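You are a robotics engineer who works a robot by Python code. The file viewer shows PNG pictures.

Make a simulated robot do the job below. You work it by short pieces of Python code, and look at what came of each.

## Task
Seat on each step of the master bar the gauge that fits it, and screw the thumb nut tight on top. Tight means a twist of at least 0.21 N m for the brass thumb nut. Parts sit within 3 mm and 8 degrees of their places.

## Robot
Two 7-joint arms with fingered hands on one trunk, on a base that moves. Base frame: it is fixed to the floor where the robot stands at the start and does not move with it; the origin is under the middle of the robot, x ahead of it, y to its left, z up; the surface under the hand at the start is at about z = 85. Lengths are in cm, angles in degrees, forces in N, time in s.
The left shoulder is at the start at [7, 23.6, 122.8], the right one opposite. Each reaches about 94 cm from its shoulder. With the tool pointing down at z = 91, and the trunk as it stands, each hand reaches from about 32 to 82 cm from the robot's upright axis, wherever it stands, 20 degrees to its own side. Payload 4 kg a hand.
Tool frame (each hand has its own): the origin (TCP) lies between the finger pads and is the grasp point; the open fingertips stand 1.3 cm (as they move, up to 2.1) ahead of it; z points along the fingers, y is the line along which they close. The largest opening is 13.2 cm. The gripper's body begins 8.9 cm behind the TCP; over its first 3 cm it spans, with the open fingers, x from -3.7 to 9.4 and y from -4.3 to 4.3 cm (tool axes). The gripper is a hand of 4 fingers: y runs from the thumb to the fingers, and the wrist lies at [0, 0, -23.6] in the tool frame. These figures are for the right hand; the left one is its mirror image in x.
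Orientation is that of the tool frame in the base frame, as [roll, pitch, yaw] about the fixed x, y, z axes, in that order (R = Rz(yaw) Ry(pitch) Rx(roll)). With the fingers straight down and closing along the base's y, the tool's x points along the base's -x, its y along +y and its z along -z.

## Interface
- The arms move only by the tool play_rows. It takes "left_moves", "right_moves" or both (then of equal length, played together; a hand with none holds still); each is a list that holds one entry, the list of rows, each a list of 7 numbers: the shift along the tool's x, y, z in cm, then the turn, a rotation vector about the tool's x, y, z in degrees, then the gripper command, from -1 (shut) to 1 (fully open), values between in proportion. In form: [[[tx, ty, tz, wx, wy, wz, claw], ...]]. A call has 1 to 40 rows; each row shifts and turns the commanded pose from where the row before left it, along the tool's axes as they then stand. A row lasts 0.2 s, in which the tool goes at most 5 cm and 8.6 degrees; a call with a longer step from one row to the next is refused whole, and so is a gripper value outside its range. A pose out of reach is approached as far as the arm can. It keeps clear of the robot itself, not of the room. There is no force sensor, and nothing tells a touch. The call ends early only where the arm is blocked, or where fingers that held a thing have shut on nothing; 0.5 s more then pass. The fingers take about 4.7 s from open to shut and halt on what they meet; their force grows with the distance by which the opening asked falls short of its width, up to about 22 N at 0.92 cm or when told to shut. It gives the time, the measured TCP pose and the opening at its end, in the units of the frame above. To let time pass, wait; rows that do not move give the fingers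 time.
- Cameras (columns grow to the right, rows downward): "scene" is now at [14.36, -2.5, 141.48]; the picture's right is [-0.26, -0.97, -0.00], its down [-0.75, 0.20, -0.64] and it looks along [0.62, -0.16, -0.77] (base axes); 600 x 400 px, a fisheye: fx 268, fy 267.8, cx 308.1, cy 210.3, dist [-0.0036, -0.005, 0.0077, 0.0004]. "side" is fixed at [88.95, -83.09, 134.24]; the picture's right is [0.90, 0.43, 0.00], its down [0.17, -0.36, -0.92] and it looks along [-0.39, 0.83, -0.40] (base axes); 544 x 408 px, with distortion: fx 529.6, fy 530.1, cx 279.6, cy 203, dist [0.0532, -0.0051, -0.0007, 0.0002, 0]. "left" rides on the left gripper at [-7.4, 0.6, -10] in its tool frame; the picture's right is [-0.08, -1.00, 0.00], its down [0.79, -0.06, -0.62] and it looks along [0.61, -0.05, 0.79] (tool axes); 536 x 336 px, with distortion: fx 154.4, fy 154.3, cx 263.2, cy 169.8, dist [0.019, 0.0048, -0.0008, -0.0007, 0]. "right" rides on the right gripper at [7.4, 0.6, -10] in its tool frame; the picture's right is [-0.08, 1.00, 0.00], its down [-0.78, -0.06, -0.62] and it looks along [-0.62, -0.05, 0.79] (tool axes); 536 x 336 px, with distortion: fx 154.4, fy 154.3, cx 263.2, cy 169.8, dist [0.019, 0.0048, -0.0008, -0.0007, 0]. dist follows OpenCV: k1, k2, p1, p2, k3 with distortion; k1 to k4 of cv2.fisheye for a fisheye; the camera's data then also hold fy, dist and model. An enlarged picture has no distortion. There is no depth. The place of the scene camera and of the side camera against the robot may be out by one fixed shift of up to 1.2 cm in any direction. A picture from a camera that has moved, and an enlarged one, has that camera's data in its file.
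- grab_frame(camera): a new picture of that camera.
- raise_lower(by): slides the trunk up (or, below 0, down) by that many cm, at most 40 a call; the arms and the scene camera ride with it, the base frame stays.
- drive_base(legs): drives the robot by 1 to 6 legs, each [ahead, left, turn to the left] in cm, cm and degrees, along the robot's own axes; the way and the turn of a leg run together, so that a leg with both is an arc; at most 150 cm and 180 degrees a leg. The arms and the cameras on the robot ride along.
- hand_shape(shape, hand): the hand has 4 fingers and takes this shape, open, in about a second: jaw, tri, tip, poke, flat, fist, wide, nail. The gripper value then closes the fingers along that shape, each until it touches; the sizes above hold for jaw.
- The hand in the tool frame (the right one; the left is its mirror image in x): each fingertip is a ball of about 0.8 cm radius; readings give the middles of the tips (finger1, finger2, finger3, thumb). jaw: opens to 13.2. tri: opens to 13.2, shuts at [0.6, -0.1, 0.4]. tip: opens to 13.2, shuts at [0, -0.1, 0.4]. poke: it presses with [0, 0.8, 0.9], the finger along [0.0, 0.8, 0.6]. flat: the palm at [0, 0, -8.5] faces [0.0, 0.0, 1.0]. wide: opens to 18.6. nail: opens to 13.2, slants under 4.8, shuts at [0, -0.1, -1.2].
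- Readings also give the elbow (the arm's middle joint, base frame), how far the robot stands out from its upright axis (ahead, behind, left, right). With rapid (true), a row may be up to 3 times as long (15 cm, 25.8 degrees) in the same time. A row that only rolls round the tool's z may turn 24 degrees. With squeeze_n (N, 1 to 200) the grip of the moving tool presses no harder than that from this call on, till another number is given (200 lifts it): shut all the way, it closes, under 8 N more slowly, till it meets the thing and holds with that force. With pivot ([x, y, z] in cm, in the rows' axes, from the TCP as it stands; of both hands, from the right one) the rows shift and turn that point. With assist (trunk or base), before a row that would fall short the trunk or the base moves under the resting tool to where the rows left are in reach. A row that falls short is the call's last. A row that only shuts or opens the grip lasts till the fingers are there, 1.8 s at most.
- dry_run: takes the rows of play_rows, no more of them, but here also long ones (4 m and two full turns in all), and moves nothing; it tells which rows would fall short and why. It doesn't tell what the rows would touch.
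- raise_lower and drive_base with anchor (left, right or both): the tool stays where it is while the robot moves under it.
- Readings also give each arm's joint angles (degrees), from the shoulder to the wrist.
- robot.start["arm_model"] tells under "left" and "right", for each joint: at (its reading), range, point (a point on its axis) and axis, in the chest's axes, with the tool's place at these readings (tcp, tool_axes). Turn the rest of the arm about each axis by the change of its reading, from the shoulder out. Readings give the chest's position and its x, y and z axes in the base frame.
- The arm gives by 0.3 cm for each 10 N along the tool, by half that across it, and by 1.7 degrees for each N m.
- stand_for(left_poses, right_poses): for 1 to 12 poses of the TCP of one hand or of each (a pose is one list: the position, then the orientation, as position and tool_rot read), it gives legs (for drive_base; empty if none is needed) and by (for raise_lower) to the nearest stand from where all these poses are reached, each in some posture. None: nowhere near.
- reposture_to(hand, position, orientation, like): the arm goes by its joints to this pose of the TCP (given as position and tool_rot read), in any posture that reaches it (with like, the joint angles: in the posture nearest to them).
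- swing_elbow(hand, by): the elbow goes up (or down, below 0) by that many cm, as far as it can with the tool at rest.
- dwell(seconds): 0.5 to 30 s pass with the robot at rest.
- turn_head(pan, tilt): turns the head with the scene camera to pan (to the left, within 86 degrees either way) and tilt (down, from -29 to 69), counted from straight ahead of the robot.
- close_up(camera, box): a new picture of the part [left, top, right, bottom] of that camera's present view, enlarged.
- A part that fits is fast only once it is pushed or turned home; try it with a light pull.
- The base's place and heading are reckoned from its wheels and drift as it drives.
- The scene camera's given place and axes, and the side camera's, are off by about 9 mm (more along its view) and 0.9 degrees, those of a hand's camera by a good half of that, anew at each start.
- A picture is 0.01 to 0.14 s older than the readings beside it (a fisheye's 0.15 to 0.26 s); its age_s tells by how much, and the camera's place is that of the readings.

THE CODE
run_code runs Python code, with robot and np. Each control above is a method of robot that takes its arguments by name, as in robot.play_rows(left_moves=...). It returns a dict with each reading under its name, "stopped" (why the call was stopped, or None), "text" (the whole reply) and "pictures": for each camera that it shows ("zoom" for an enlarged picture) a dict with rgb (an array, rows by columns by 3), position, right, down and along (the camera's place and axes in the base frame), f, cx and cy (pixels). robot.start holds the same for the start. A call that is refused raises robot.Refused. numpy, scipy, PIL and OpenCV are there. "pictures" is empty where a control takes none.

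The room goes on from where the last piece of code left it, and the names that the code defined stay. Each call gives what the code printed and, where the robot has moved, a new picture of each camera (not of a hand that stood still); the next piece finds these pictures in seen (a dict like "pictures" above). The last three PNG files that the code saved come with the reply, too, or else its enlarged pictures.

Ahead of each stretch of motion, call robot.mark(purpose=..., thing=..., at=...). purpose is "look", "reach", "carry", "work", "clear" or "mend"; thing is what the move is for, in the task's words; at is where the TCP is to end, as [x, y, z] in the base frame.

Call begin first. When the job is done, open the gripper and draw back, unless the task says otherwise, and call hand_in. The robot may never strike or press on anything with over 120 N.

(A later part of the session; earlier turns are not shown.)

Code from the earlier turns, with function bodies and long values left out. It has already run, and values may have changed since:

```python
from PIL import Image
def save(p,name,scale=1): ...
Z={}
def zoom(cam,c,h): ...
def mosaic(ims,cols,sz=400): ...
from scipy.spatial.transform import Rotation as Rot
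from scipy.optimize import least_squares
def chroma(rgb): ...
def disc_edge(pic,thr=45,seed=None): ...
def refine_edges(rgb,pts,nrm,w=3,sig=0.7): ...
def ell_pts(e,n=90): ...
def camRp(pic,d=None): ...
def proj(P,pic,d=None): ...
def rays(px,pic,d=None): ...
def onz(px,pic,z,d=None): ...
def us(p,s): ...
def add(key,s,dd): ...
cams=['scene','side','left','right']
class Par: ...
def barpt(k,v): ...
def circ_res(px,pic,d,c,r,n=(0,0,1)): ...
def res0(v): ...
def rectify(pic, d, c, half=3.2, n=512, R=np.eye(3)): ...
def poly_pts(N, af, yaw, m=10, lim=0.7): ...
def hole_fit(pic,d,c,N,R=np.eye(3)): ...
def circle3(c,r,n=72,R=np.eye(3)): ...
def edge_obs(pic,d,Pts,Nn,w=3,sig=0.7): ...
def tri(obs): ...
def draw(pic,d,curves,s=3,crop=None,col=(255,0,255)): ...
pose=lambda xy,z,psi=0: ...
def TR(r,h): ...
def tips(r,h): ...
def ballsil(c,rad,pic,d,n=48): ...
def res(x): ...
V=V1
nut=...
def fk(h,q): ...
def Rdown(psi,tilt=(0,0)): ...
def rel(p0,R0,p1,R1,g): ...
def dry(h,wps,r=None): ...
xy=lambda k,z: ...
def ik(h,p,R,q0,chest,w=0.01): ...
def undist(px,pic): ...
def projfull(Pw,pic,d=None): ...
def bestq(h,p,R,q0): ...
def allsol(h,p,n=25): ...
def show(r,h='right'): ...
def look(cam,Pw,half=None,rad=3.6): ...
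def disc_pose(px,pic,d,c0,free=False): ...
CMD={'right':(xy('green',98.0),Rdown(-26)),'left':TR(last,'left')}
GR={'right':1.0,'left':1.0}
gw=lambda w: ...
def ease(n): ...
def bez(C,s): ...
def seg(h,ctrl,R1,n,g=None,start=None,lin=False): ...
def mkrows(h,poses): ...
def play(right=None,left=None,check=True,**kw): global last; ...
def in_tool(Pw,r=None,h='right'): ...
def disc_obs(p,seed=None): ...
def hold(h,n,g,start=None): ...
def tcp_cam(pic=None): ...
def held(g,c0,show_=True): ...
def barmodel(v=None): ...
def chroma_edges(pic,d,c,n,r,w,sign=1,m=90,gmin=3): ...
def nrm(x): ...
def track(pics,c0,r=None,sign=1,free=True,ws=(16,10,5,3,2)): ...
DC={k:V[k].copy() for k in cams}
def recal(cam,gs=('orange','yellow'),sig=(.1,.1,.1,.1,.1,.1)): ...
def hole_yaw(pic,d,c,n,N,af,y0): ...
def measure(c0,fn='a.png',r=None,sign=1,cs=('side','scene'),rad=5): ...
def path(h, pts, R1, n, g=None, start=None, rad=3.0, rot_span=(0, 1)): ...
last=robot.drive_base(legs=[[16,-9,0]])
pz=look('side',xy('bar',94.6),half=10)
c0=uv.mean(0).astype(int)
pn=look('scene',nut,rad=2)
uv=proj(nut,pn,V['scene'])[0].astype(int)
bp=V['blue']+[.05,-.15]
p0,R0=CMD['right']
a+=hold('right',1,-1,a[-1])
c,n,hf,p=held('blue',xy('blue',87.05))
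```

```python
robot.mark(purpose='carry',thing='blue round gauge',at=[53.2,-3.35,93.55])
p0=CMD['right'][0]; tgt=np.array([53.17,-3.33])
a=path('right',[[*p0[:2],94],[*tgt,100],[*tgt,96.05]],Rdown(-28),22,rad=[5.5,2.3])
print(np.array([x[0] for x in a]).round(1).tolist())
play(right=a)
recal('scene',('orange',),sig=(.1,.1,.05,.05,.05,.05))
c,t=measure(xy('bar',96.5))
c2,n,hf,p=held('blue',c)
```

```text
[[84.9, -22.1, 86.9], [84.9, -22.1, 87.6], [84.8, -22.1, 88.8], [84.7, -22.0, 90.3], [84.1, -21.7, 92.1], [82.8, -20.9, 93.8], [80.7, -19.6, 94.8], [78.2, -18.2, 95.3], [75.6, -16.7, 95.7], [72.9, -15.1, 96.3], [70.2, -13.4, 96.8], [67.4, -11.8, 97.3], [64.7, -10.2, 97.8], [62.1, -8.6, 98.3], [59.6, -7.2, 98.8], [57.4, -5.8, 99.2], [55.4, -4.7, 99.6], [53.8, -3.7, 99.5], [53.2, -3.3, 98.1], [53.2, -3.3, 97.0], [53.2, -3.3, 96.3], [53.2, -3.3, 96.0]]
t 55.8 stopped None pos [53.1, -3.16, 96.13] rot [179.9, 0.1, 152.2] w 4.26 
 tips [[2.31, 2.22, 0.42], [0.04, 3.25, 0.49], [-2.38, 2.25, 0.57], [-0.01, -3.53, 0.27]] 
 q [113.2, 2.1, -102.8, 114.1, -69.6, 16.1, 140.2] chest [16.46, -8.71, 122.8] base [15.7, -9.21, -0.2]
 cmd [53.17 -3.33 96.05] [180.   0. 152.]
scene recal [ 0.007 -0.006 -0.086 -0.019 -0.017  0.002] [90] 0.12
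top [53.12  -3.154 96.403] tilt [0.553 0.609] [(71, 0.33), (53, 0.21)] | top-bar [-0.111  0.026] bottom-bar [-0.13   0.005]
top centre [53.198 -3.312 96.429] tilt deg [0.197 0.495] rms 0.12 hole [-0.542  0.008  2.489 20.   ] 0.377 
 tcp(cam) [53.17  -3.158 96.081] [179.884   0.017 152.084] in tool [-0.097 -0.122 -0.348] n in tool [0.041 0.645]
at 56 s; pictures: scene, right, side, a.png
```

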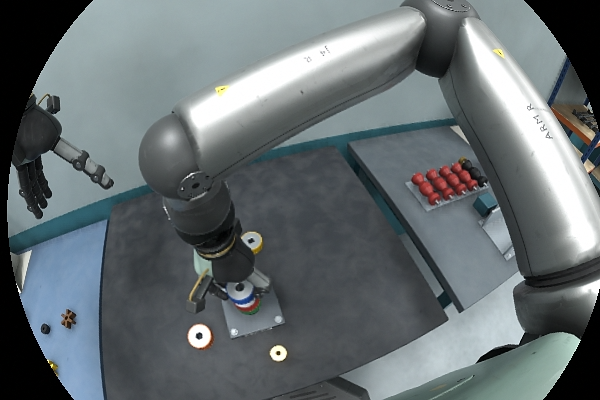

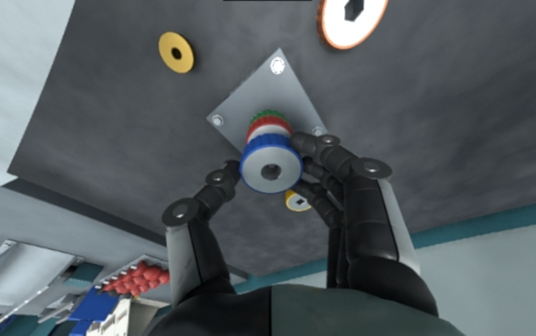

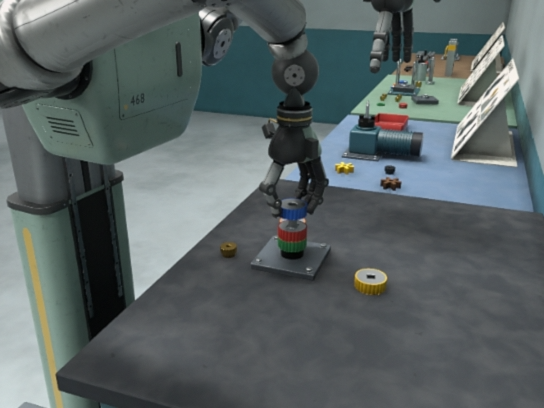

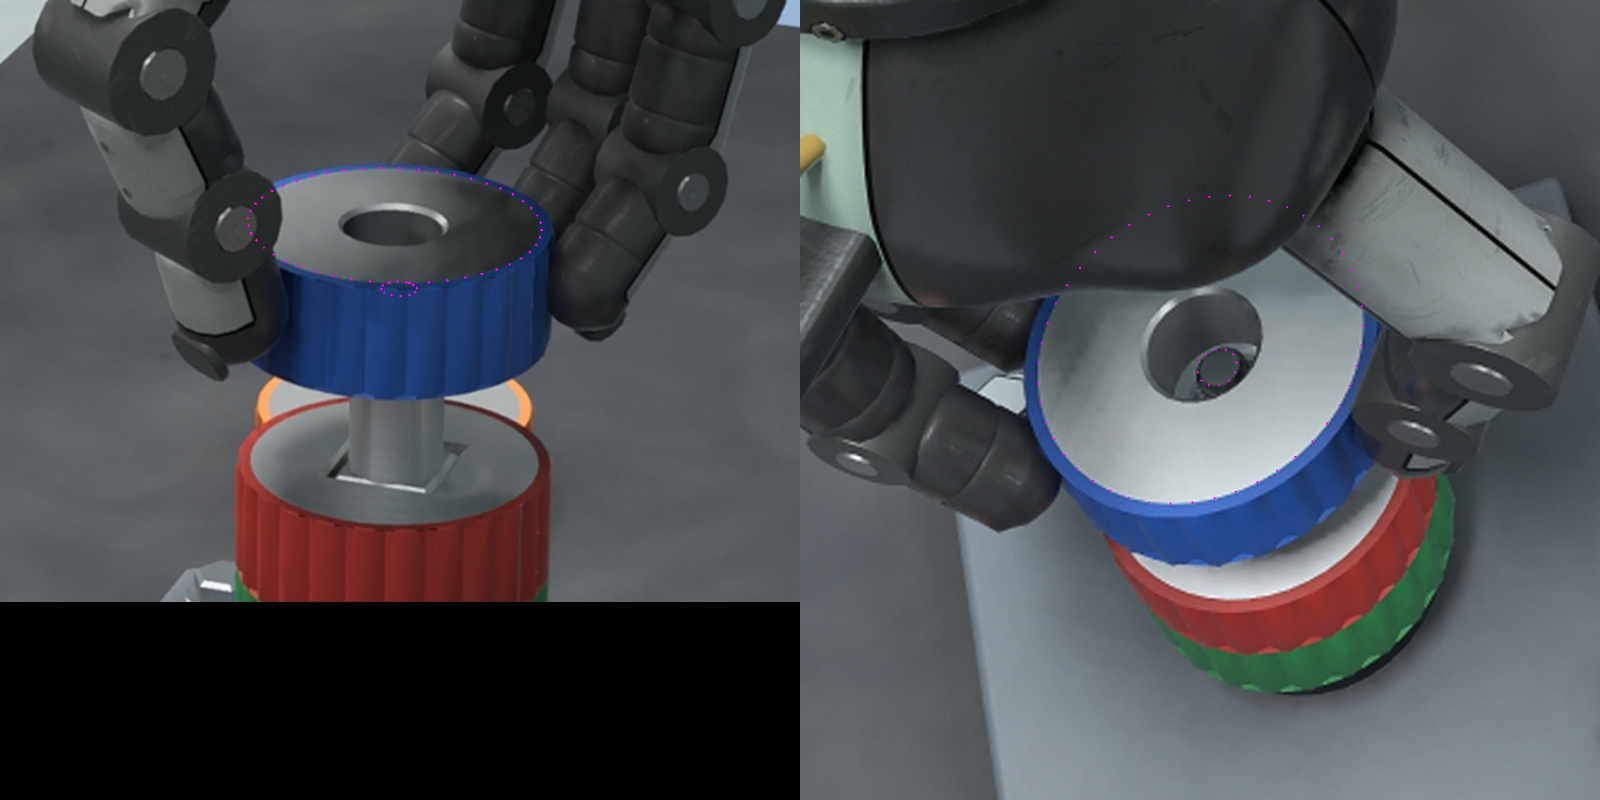

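```python
p0=CMD['right'][0]; d=np.array([.10,.03,0])
a=seg('right',[p0+d+[0,0,-.2]],Rdown(-28,(.45,-.25)),2,lin=True)
a+=seg('right',[p0+d+[0,0,-2.42]],None,6,start=a[-1])
play(right=a)
c,t=measure(xy('bar',94.06))
```

```text
t 57.6 stopped None pos [53.23, -3.21, 93.74] rot [179.5, -0.1, 152.0] w 4.26 
 tips [[2.31, 2.22, 0.42], [0.04, 3.25, 0.49], [-2.38, 2.25, 0.57], [-0.01, -3.53, 0.27]] 
 q [111.1, 1.3, -105.5, 113.7, -67.5, 13.0, 140.1] chest [16.47, -8.84, 122.9] base [15.7, -9.21, -0.2]
 cmd [53.27 -3.3  93.63] [179.485   0.009 152.   ]
top [53.276 -3.134 94.067] tilt [0.982 0.395] [(54, 0.31), (51, 0.22)] | top-bar [0.046 0.046] bottom-bar [0.012 0.032]
at 58 s; pictures: scene, right, side, a.png
```

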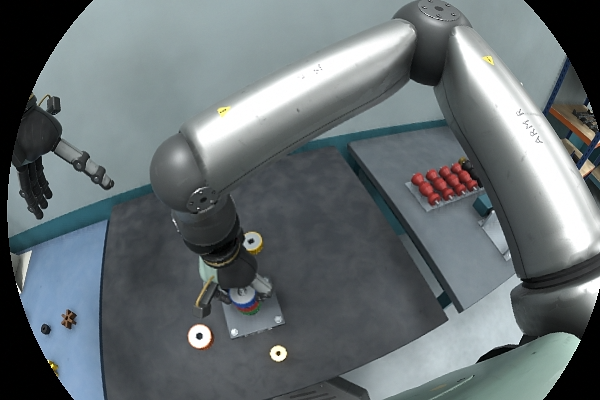

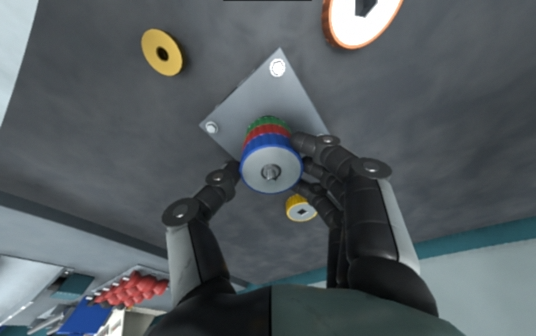

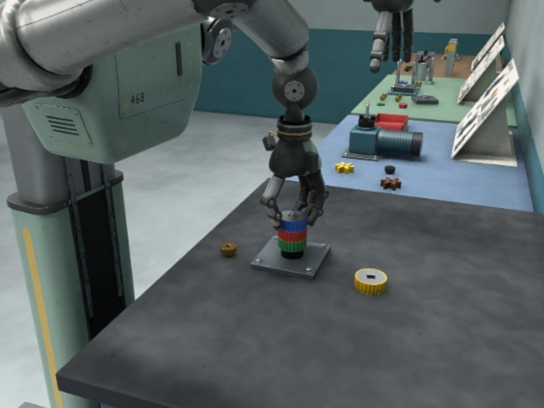

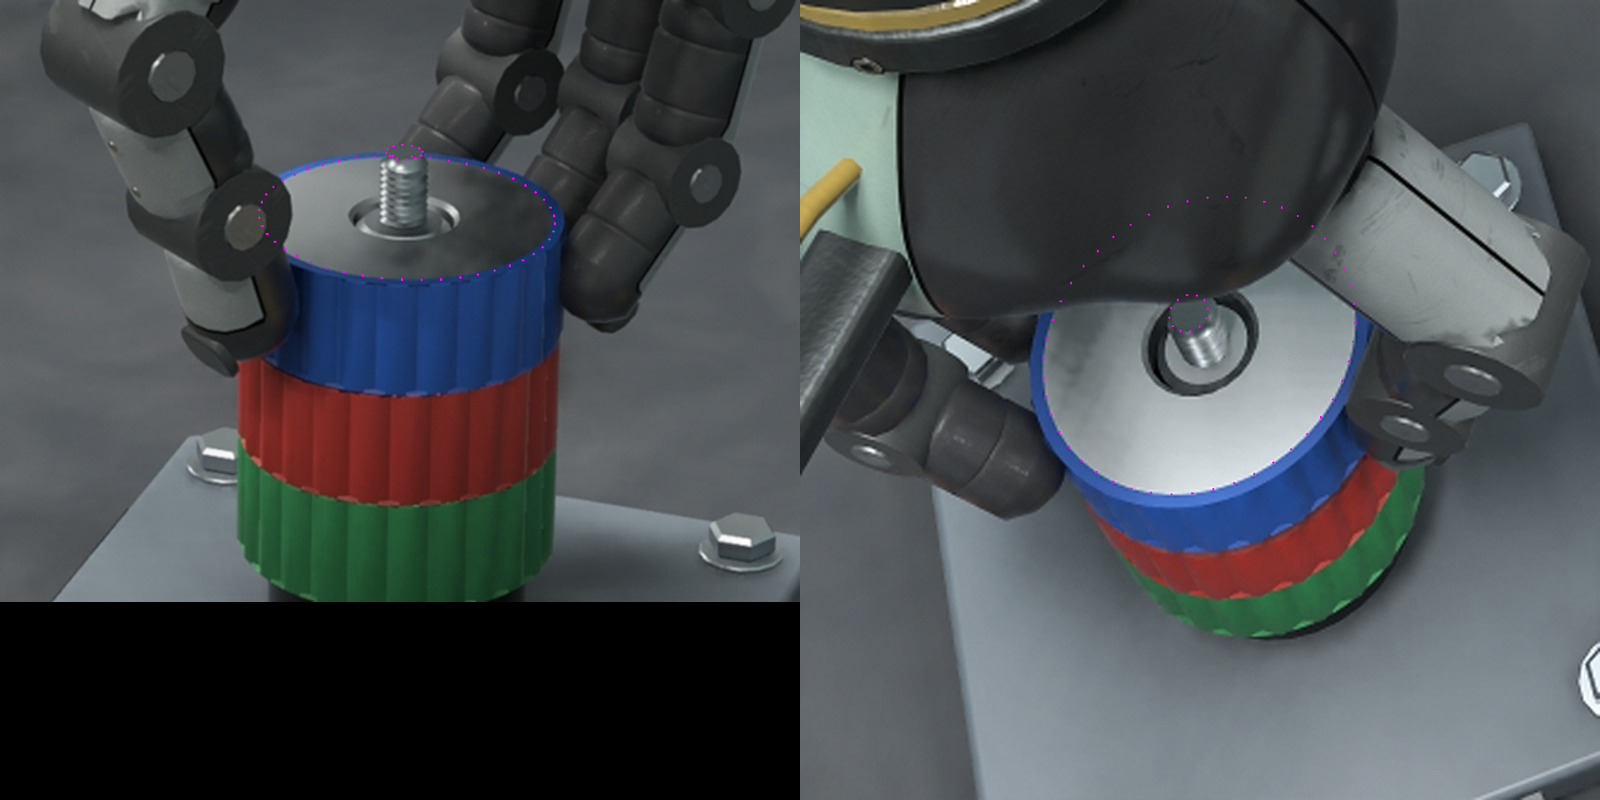

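```python
robot.mark(purpose='clear',thing='blue round gauge',at=[*map(float,CMD['right'][0])])
try:
    last=robot.hand_shape(shape='tip',hand='right'); show(last); GR['right']=1.0
    c,t=measure(xy('bar',94.06))
except robot.Refused as e: print('refused',e)
```

```text
t 58.5 stopped None pos [53.2, -3.23, 93.79] rot [179.5, -0.1, 152.0] w 13.23 
 tips [[2.33, 9.37, -0.47], [-0.03, 7.24, 0.67], [-2.35, 9.94, -0.91], [0.01, -7.08, 0.56]] 
 q [111.0, 1.3, -105.4, 113.8, -67.5, 12.9, 140.2] chest [16.45, -8.81, 122.9] base [15.7, -9.21, -0.2]
top [53.221 -3.152 94.06 ] tilt [-0.038 -0.016] [(86, 0.0), (49, 0.0)] | top-bar [-0.009  0.029] bottom-bar [-0.008  0.029]
at 59 s; pictures: scene, right, side, a.png
```

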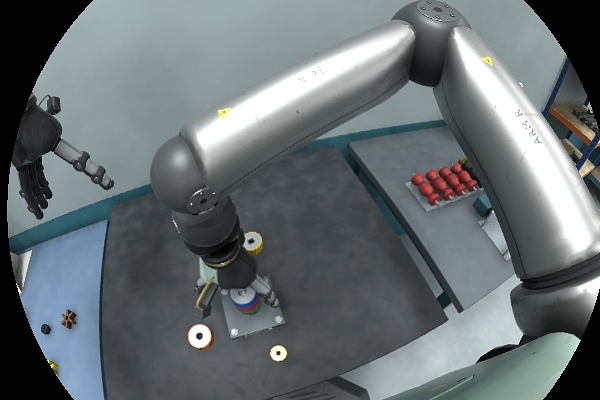

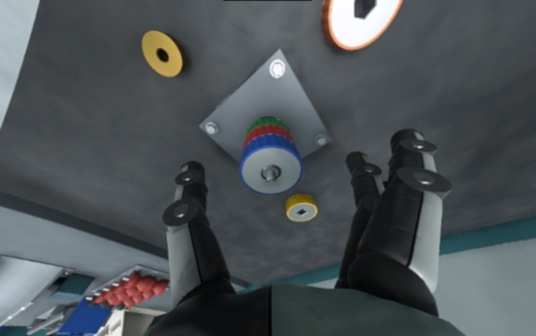

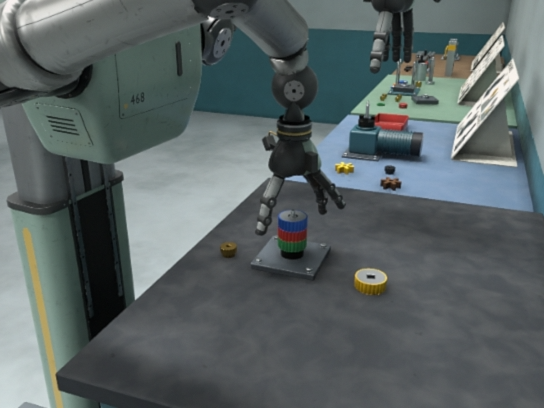

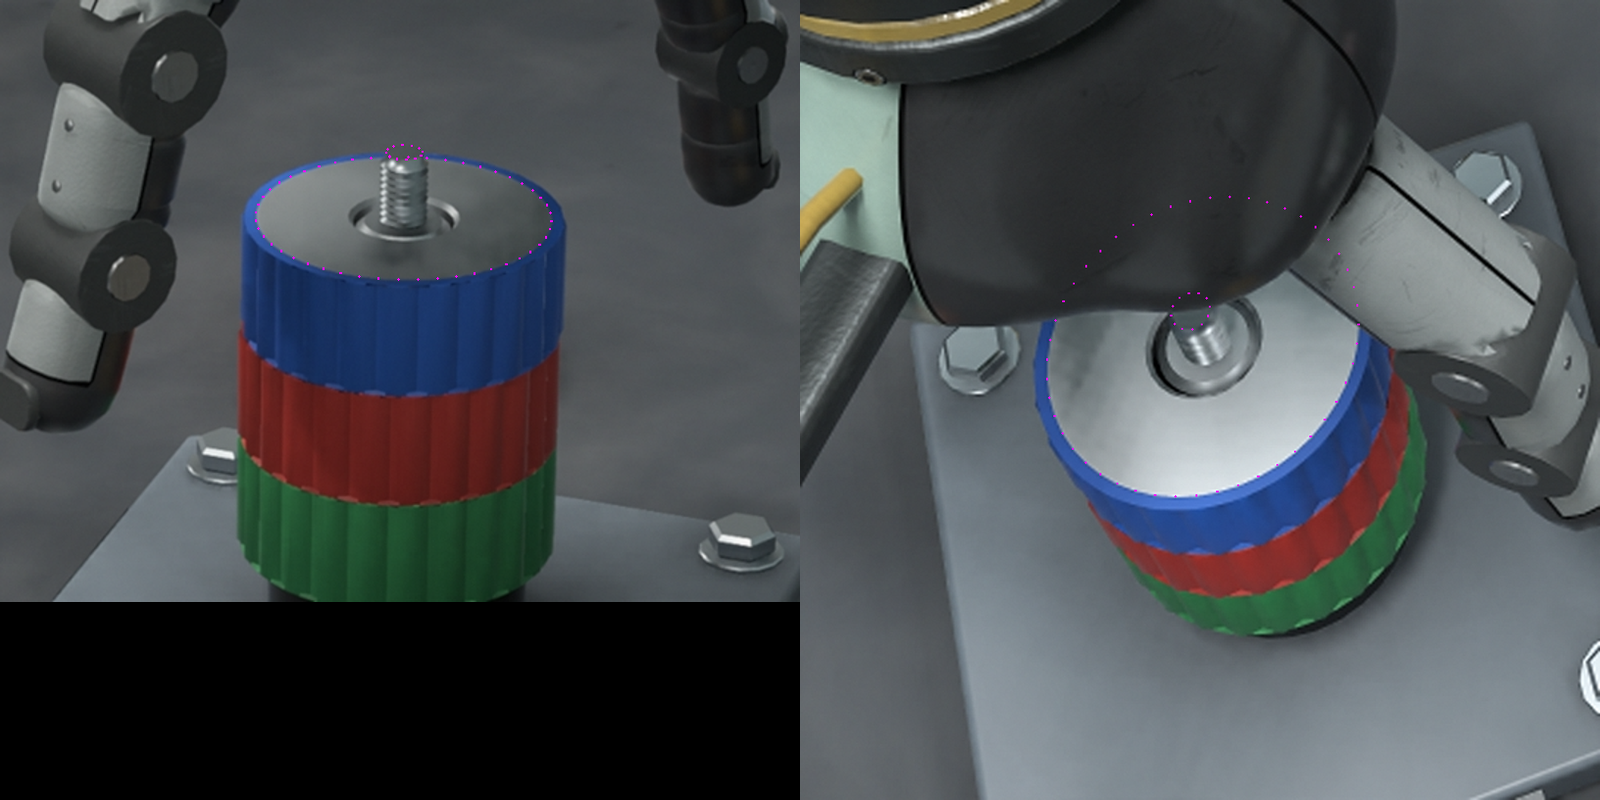

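```python
def trap(n,k=2):
    w=np.minimum(np.minimum(np.arange(1,n+1),np.arange(n,0,-1))/(k+1),1); return np.cumsum(w)/w.sum()
def with_psi(a,psi0,psi1,k=2,tilt=(0,0)):
    return [(x[0],Rdown(psi0+(psi1-psi0)*s,tilt),x[2]) for x,s in zip(a,trap(len(a),k))]
robot.mark(purpose='reach',thing='brass thumb nut',at=[41.7,-7.1,87.0])
p0=CMD['right'][0]; np_=nut[:2]+[0,-.15]
a=with_psi(path('right',[[*p0[:2],99],[*np_,98],[*np_,88.2]],None,22,g=gw(5.0),rad=[2,4]),-28,132)
print([(*x[0].round(1).tolist(),) for x in a])
play(right=a)
def nut_obs(p,d,c,n=(0,0,1),ws=(6,3,2)):
    pass
p=look('right',nut,rad=3); p2=look('side',nut,rad=4)
draw(p,V['right'],[circle3(nut,1.56)[0]],2).save('a.png')
draw(p2,V['side'],[ballsil(t,r_,p2,V['side']) for t,r_ in zip(tips(last,'right'),(.75,.75,.75,.85))]+[circle3(nut,1.56)[0]],2).save('b.png')
```

```text
[(53.3, -3.3, 93.8), (53.3, -3.3, 94.1), (53.3, -3.3, 94.8), (53.3, -3.3, 95.6), (53.3, -3.3, 96.7), (53.1, -3.4, 98.0), (52.1, -3.7, 98.8), (50.6, -4.2, 98.8), (49.0, -4.7, 98.6), (47.3, -5.3, 98.5), (45.6, -5.8, 98.3), (44.0, -6.4, 98.0), (42.6, -6.9, 97.0), (41.9, -7.1, 95.6), (41.7, -7.2, 94.0), (41.7, -7.2, 92.6), (41.7, -7.2, 91.3), (41.7, -7.2, 90.2), (41.7, -7.2, 89.3), (41.7, -7.2, 88.7), (41.7, -7.2, 88.3), (41.7, -7.2, 88.2)]
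t 63.3 stopped None pos [41.63, -6.97, 88.03] rot [179.9, 0.0, -48.0] w 5.09 
 tips [[2.28, 10.22, -1.22], [-0.07, 3.29, 0.47], [-2.37, 10.34, -1.28], [0.02, -3.5, 0.32]] 
 q [116.0, -6.8, -114.6, 133.3, -52.7, 1.6, 2.9] chest [16.43, -8.8, 122.77] base [15.7, -9.21, -0.2]
 cmd [41.694 -7.167 88.2  ] [180.   0. -48.]
at 63 s; pictures: scene, right, side, a.png, b.png
```

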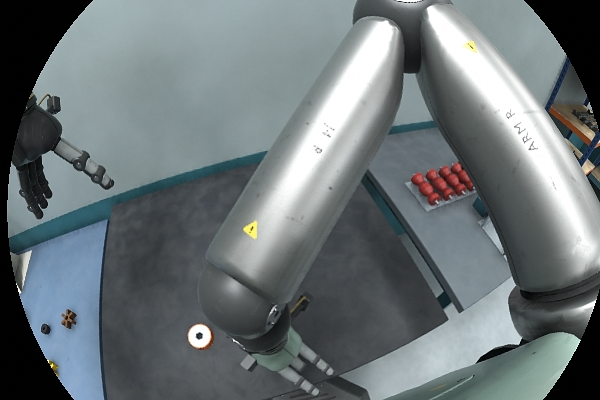

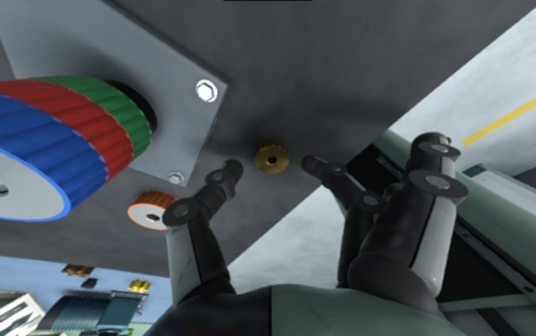

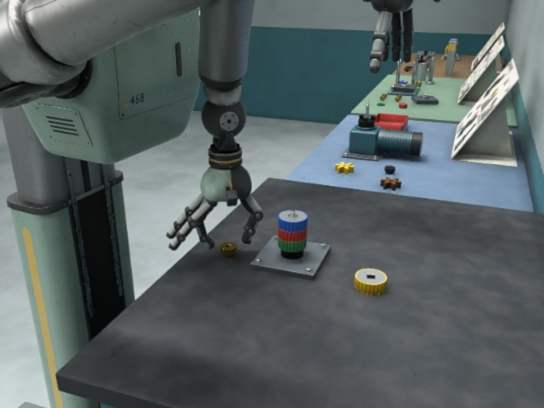

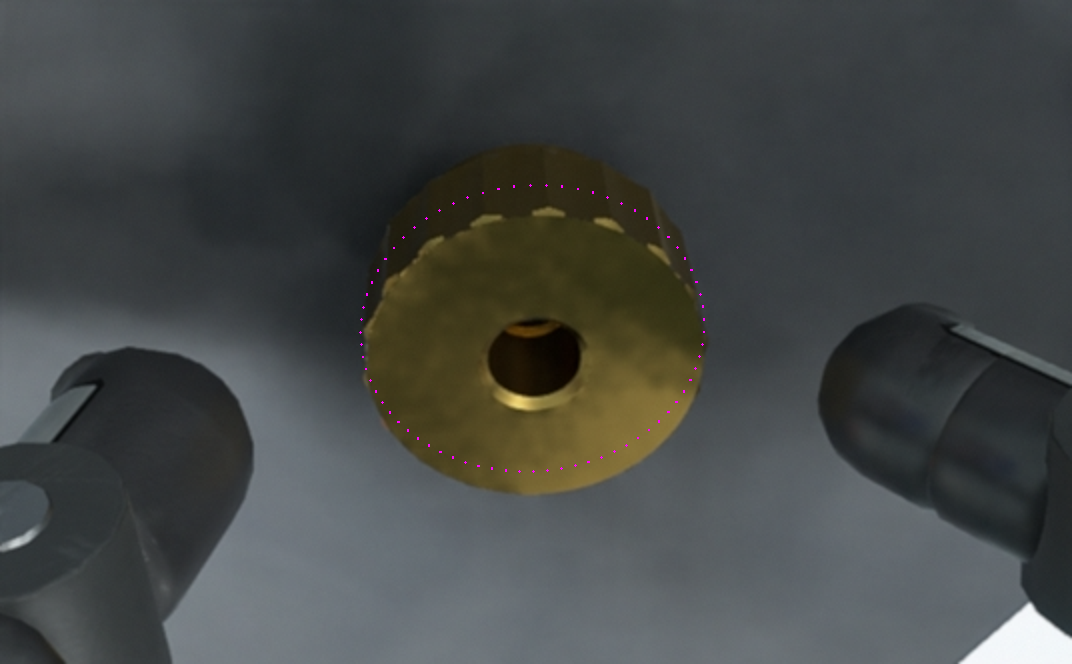

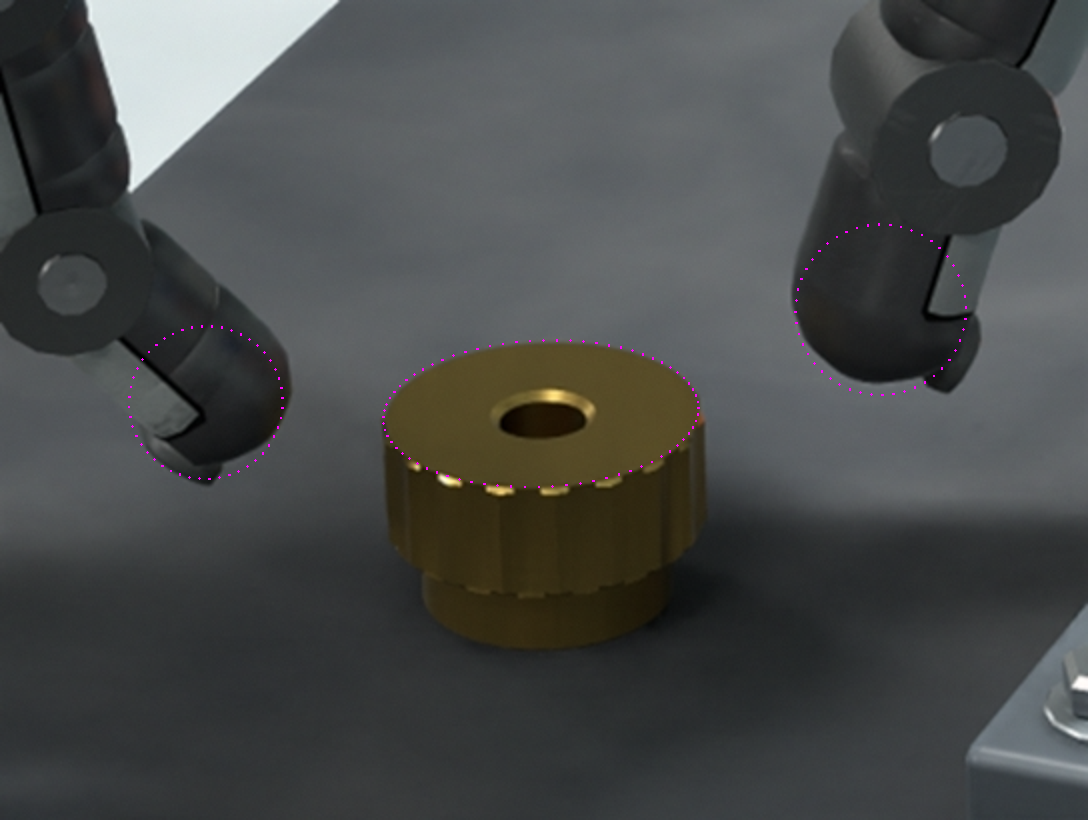

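```python
def gen_track(pics,c0,r,ws=(5,3,2),free=True,t0=(0,0),tsig=.1):
    x=np.r_[c0,t0].astype(float)
    for w in ws:
        obs=[]
        for p,d in pics:
            n=nrm(x[3:]); Rn=Rot.align_vectors([n],[[0,0,1]])[0].as_matrix()
            q,g,ok,_=edge_obs(p,d,*circle3(x[:3],r,120,Rn),w=w); obs.append((q[ok&(g>3)],p,d))
        f=lambda x:np.concatenate([circ_res(q,p,d,x[:3],r,nrm(x[3:])) for q,p,d in obs]+[x[3:]/(tsig if free else 1e-4)])
        x=least_squares(f,x,loss='cauchy',f_scale=max(.3,w/8)).x
    return x[:3],np.degrees(x[3:]),[(len(q),round(float(np.median(np.abs(circ_res(q,p,d,x[:3],r,nrm(x[3:]))))),2)) for q,p,d in obs]
# nut radius from the first pictures
ob=[]
for k in cams:
    q,g,ok,_=edge_obs(Z[k,'nut'],V[k],*circle3(nut,1.56,90),w=2); ob.append((q[ok],Z[k,'nut'],V[k]))
s=least_squares(lambda x:np.concatenate([circ_res(q,p_,d,x[:3],x[3]) for q,p_,d in ob]),np.r_[nut,1.56],loss='cauchy',f_scale=.3); print(s.x); RN=s.x[3]
px=us([(366,350),(703,350),(535,216),(533,494),(410,455),(660,449)],2)
s=least_squares(lambda x:circ_res(px,p,V['right'],x,RN),nut); print(s.x)
c,t,e=gen_track([(p,V['right'])],s.x,RN,free=False); tp,tR=tcp_cam(p); print(c,t,e,'tcp',tp,'in tool',tR.T@(c-tp))
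ft_=np.array([[0,3.29,.5],[0,-3.5,.37]])
ims=[np.array(draw(p,V['right'],[ballsil(tp+tR@(t+o),r_,p,V['right']) for t,r_ in zip(ft_,(.73,.85))]+[circle3(c,RN)[0]],2)) for o in ([0,0,0],[-.09,0,0])]
Image.fromarray(np.vstack(ims)).save('a.png')
draw(p2,V['side'],[ballsil(tp+tR@t+(nut-c),r_,p2,V['side']) for t,r_ in zip(ft_,(.73,.85))],2).save('b.png')
```

```text
[41.688 -7.006 87.036  1.557]
[41.499 -6.811 87.091]
[41.491 -6.802 87.047] [0. 0.] [(108, 0.16)] tcp [41.473 -6.779 88.216] in tool [0.031 0.    1.168]
at 63 s; pictures: a.png, b.png
```

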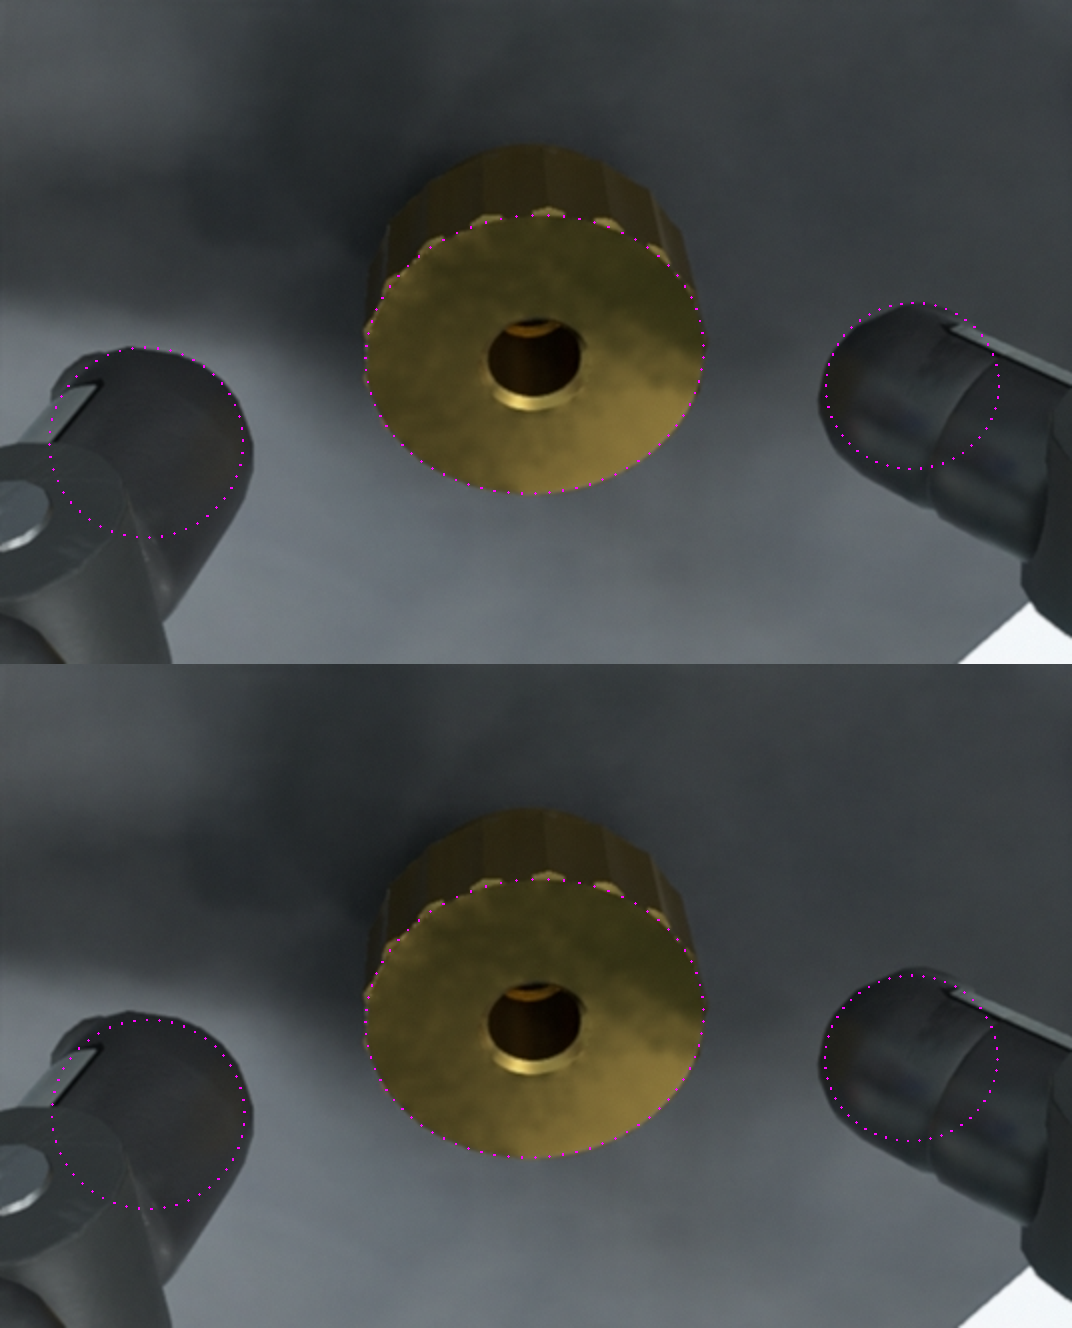

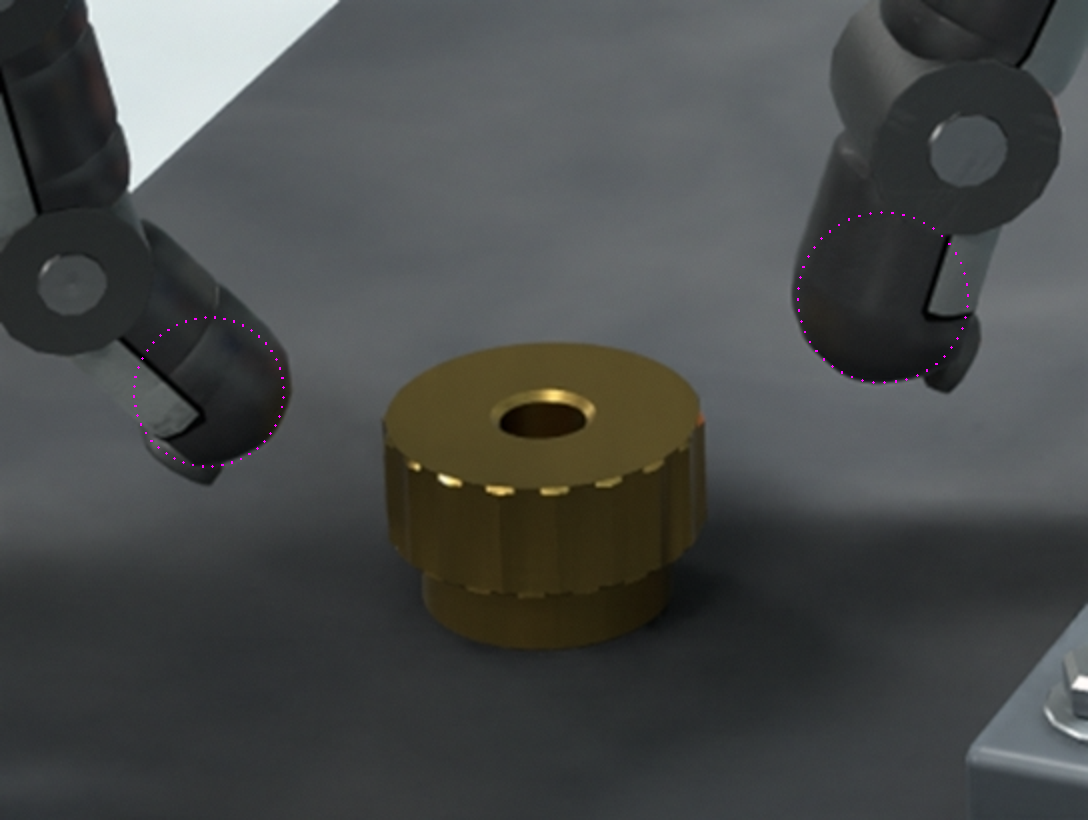

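```python
p0,R0=CMD['right']
a=seg('right',[p0+R0@[.08,.05,1.33]],None,4,gw(4.2))
a+=hold('right',1,-1,a[-1])
play(right=a,squeeze_n=12)
def nut_now(c0=None,fn='a.png',ws=(8,5,3,2),side_c=None):
    tp,tR=tcp_cam()
    if c0 is None: c0=tp+tR@NT
    p=look('right',c0,rad=3.2); c,t,e=gen_track([(p,V['right'])],c0,RN,ws=ws)
    n=nrm(np.radians(t)); Rn=Rot.align_vectors([n],[[0,0,1]])[0].as_matrix()
    print('nut(hand cam)',c,'tilt',t,e,'in tool',tR.T@(c-tp),'n in tool',np.degrees((tR.T@n)[:2]),'tcp',tp)
    p2=look('side',c-[0,0,1],rad=3.5)
    mosaic([np.array(draw(p,V['right'],[circle3(c,RN,48,Rn)[0]],1.5)),np.array(draw(p2,DC['side'],[circle3(c,RN,48,Rn)[0]],1.5))],2,800).crop((0,0,1600,610)).save(fn)
    return c,t,tR.T@(c-tp),p,p2
NT=np.array([-.06,-.05,-.16])
c,t,nt,p,p2=nut_now()
```

```text
t 65.8 stopped None pos [41.57, -7.11, 86.74] rot [179.8, -0.1, -48.2] w 2.84 
 tips [[2.37, 8.87, -0.09], [-0.01, 1.95, 0.54], [-2.27, 9.34, -0.51], [0.08, -2.4, 0.22]] 
 q [114.3, -7.7, -116.4, 132.5, -52.4, -0.4, 2.5] chest [16.45, -8.82, 122.76] base [15.7, -9.21, -0.2]
 cmd [41.71 -7.26 86.87] [180.   0. -48.]
nut(hand cam) [41.606 -6.964 87.083] tilt [ 1.113 -2.014] [(99, 0.26)] in tool [ 0.038 -0.115 -0.166] n in tool [2.244 0.672] tcp [41.495 -7.012 86.918]
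at 66 s; pictures: scene, right, side, a.png
```

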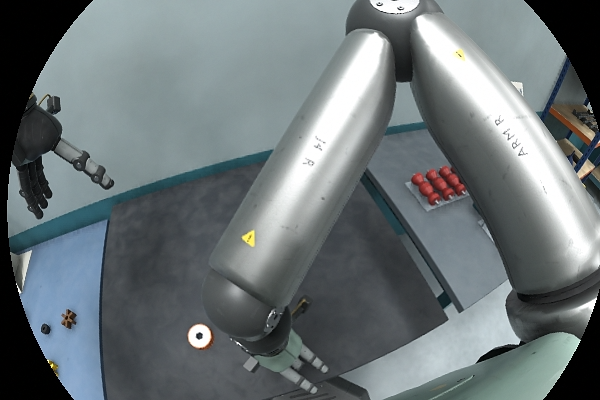

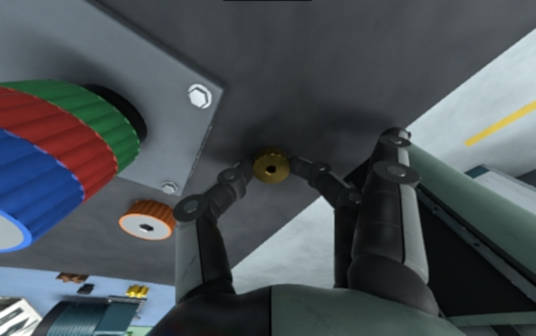

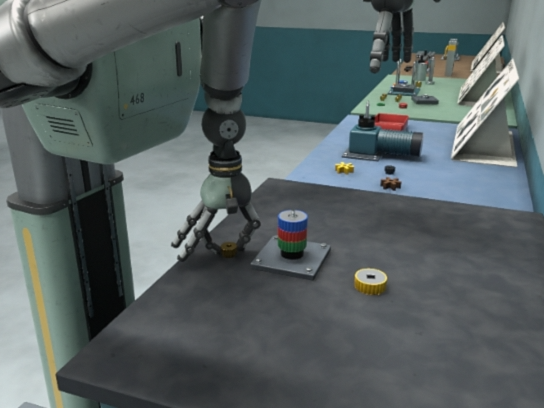

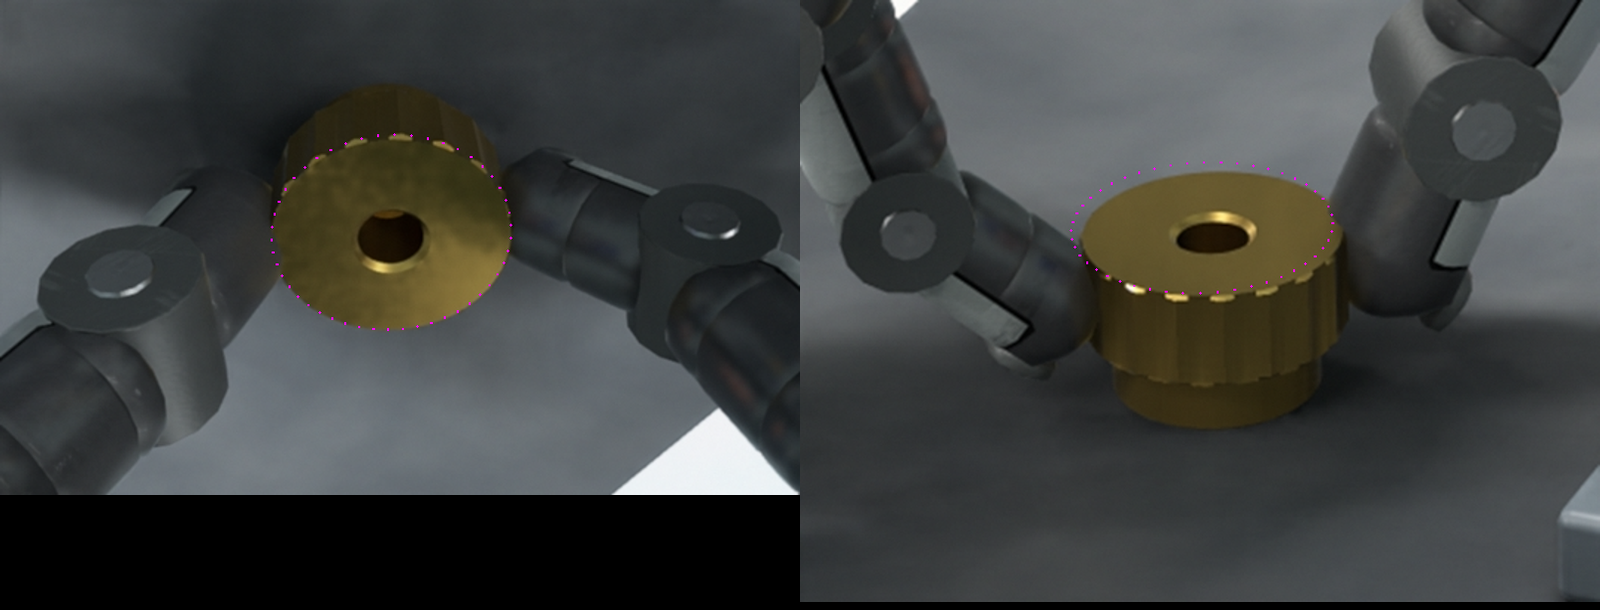

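```python
robot.mark(purpose='carry',thing='brass thumb nut',at=[53.3,-3.4,96.4])
p0=CMD['right'][0]; tgt=np.array([53.3,-3.42])
a=with_psi(path('right',[[*p0[:2],99],[*tgt,99.6],[*tgt,97.6]],None,20,rad=[3.5,1.6]),132,268)
print([(*x[0].round(1).tolist(),) for x in a])
play(right=a)
NT=nt; c,t,nt,p,p2=nut_now()
save(p,'b.png',2.5); save(p2,'c.png',2.5)
```

```text
[(41.7, -7.3, 87.0), (41.7, -7.3, 87.5), (41.7, -7.3, 88.2), (41.7, -7.3, 89.2), (41.7, -7.3, 90.5), (41.7, -7.3, 91.9), (41.7, -7.3, 93.6), (41.7, -7.3, 95.3), (42.0, -7.2, 97.2), (43.1, -6.8, 98.6), (44.8, -6.2, 99.2), (46.6, -5.6, 99.3), (48.3, -5.1, 99.3), (49.8, -4.6, 99.4), (51.2, -4.1, 99.5), (52.4, -3.7, 99.5), (53.1, -3.5, 98.9), (53.3, -3.4, 98.2), (53.3, -3.4, 97.8), (53.3, -3.4, 97.6)]
t 70.3 stopped None pos [53.27, -3.27, 97.63] rot [-179.8, -0.1, 88.0] w 2.82 
 tips [[2.27, 7.85, 0.44], [-0.01, 1.95, 0.54], [-2.3, 7.79, 0.31], [0.08, -2.4, 0.22]] 
 q [133.6, -3.7, -119.3, 116.6, -42.6, 25.9, -148.1] chest [16.45, -8.82, 122.79] base [15.7, -9.21, -0.2]
 cmd [53.3  -3.42 97.6 ] [180.   0.  88.]
nut(hand cam) [52.901 -3.249 97.895] tilt [0.27  0.767] [(113, 0.01)] in tool [ 0.034 -0.125 -0.205] n in tool [0.868 0.138] tcp [53.024 -3.288 97.689]
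at 70 s; pictures: scene, right, side, a.png, b.png, c.png
```

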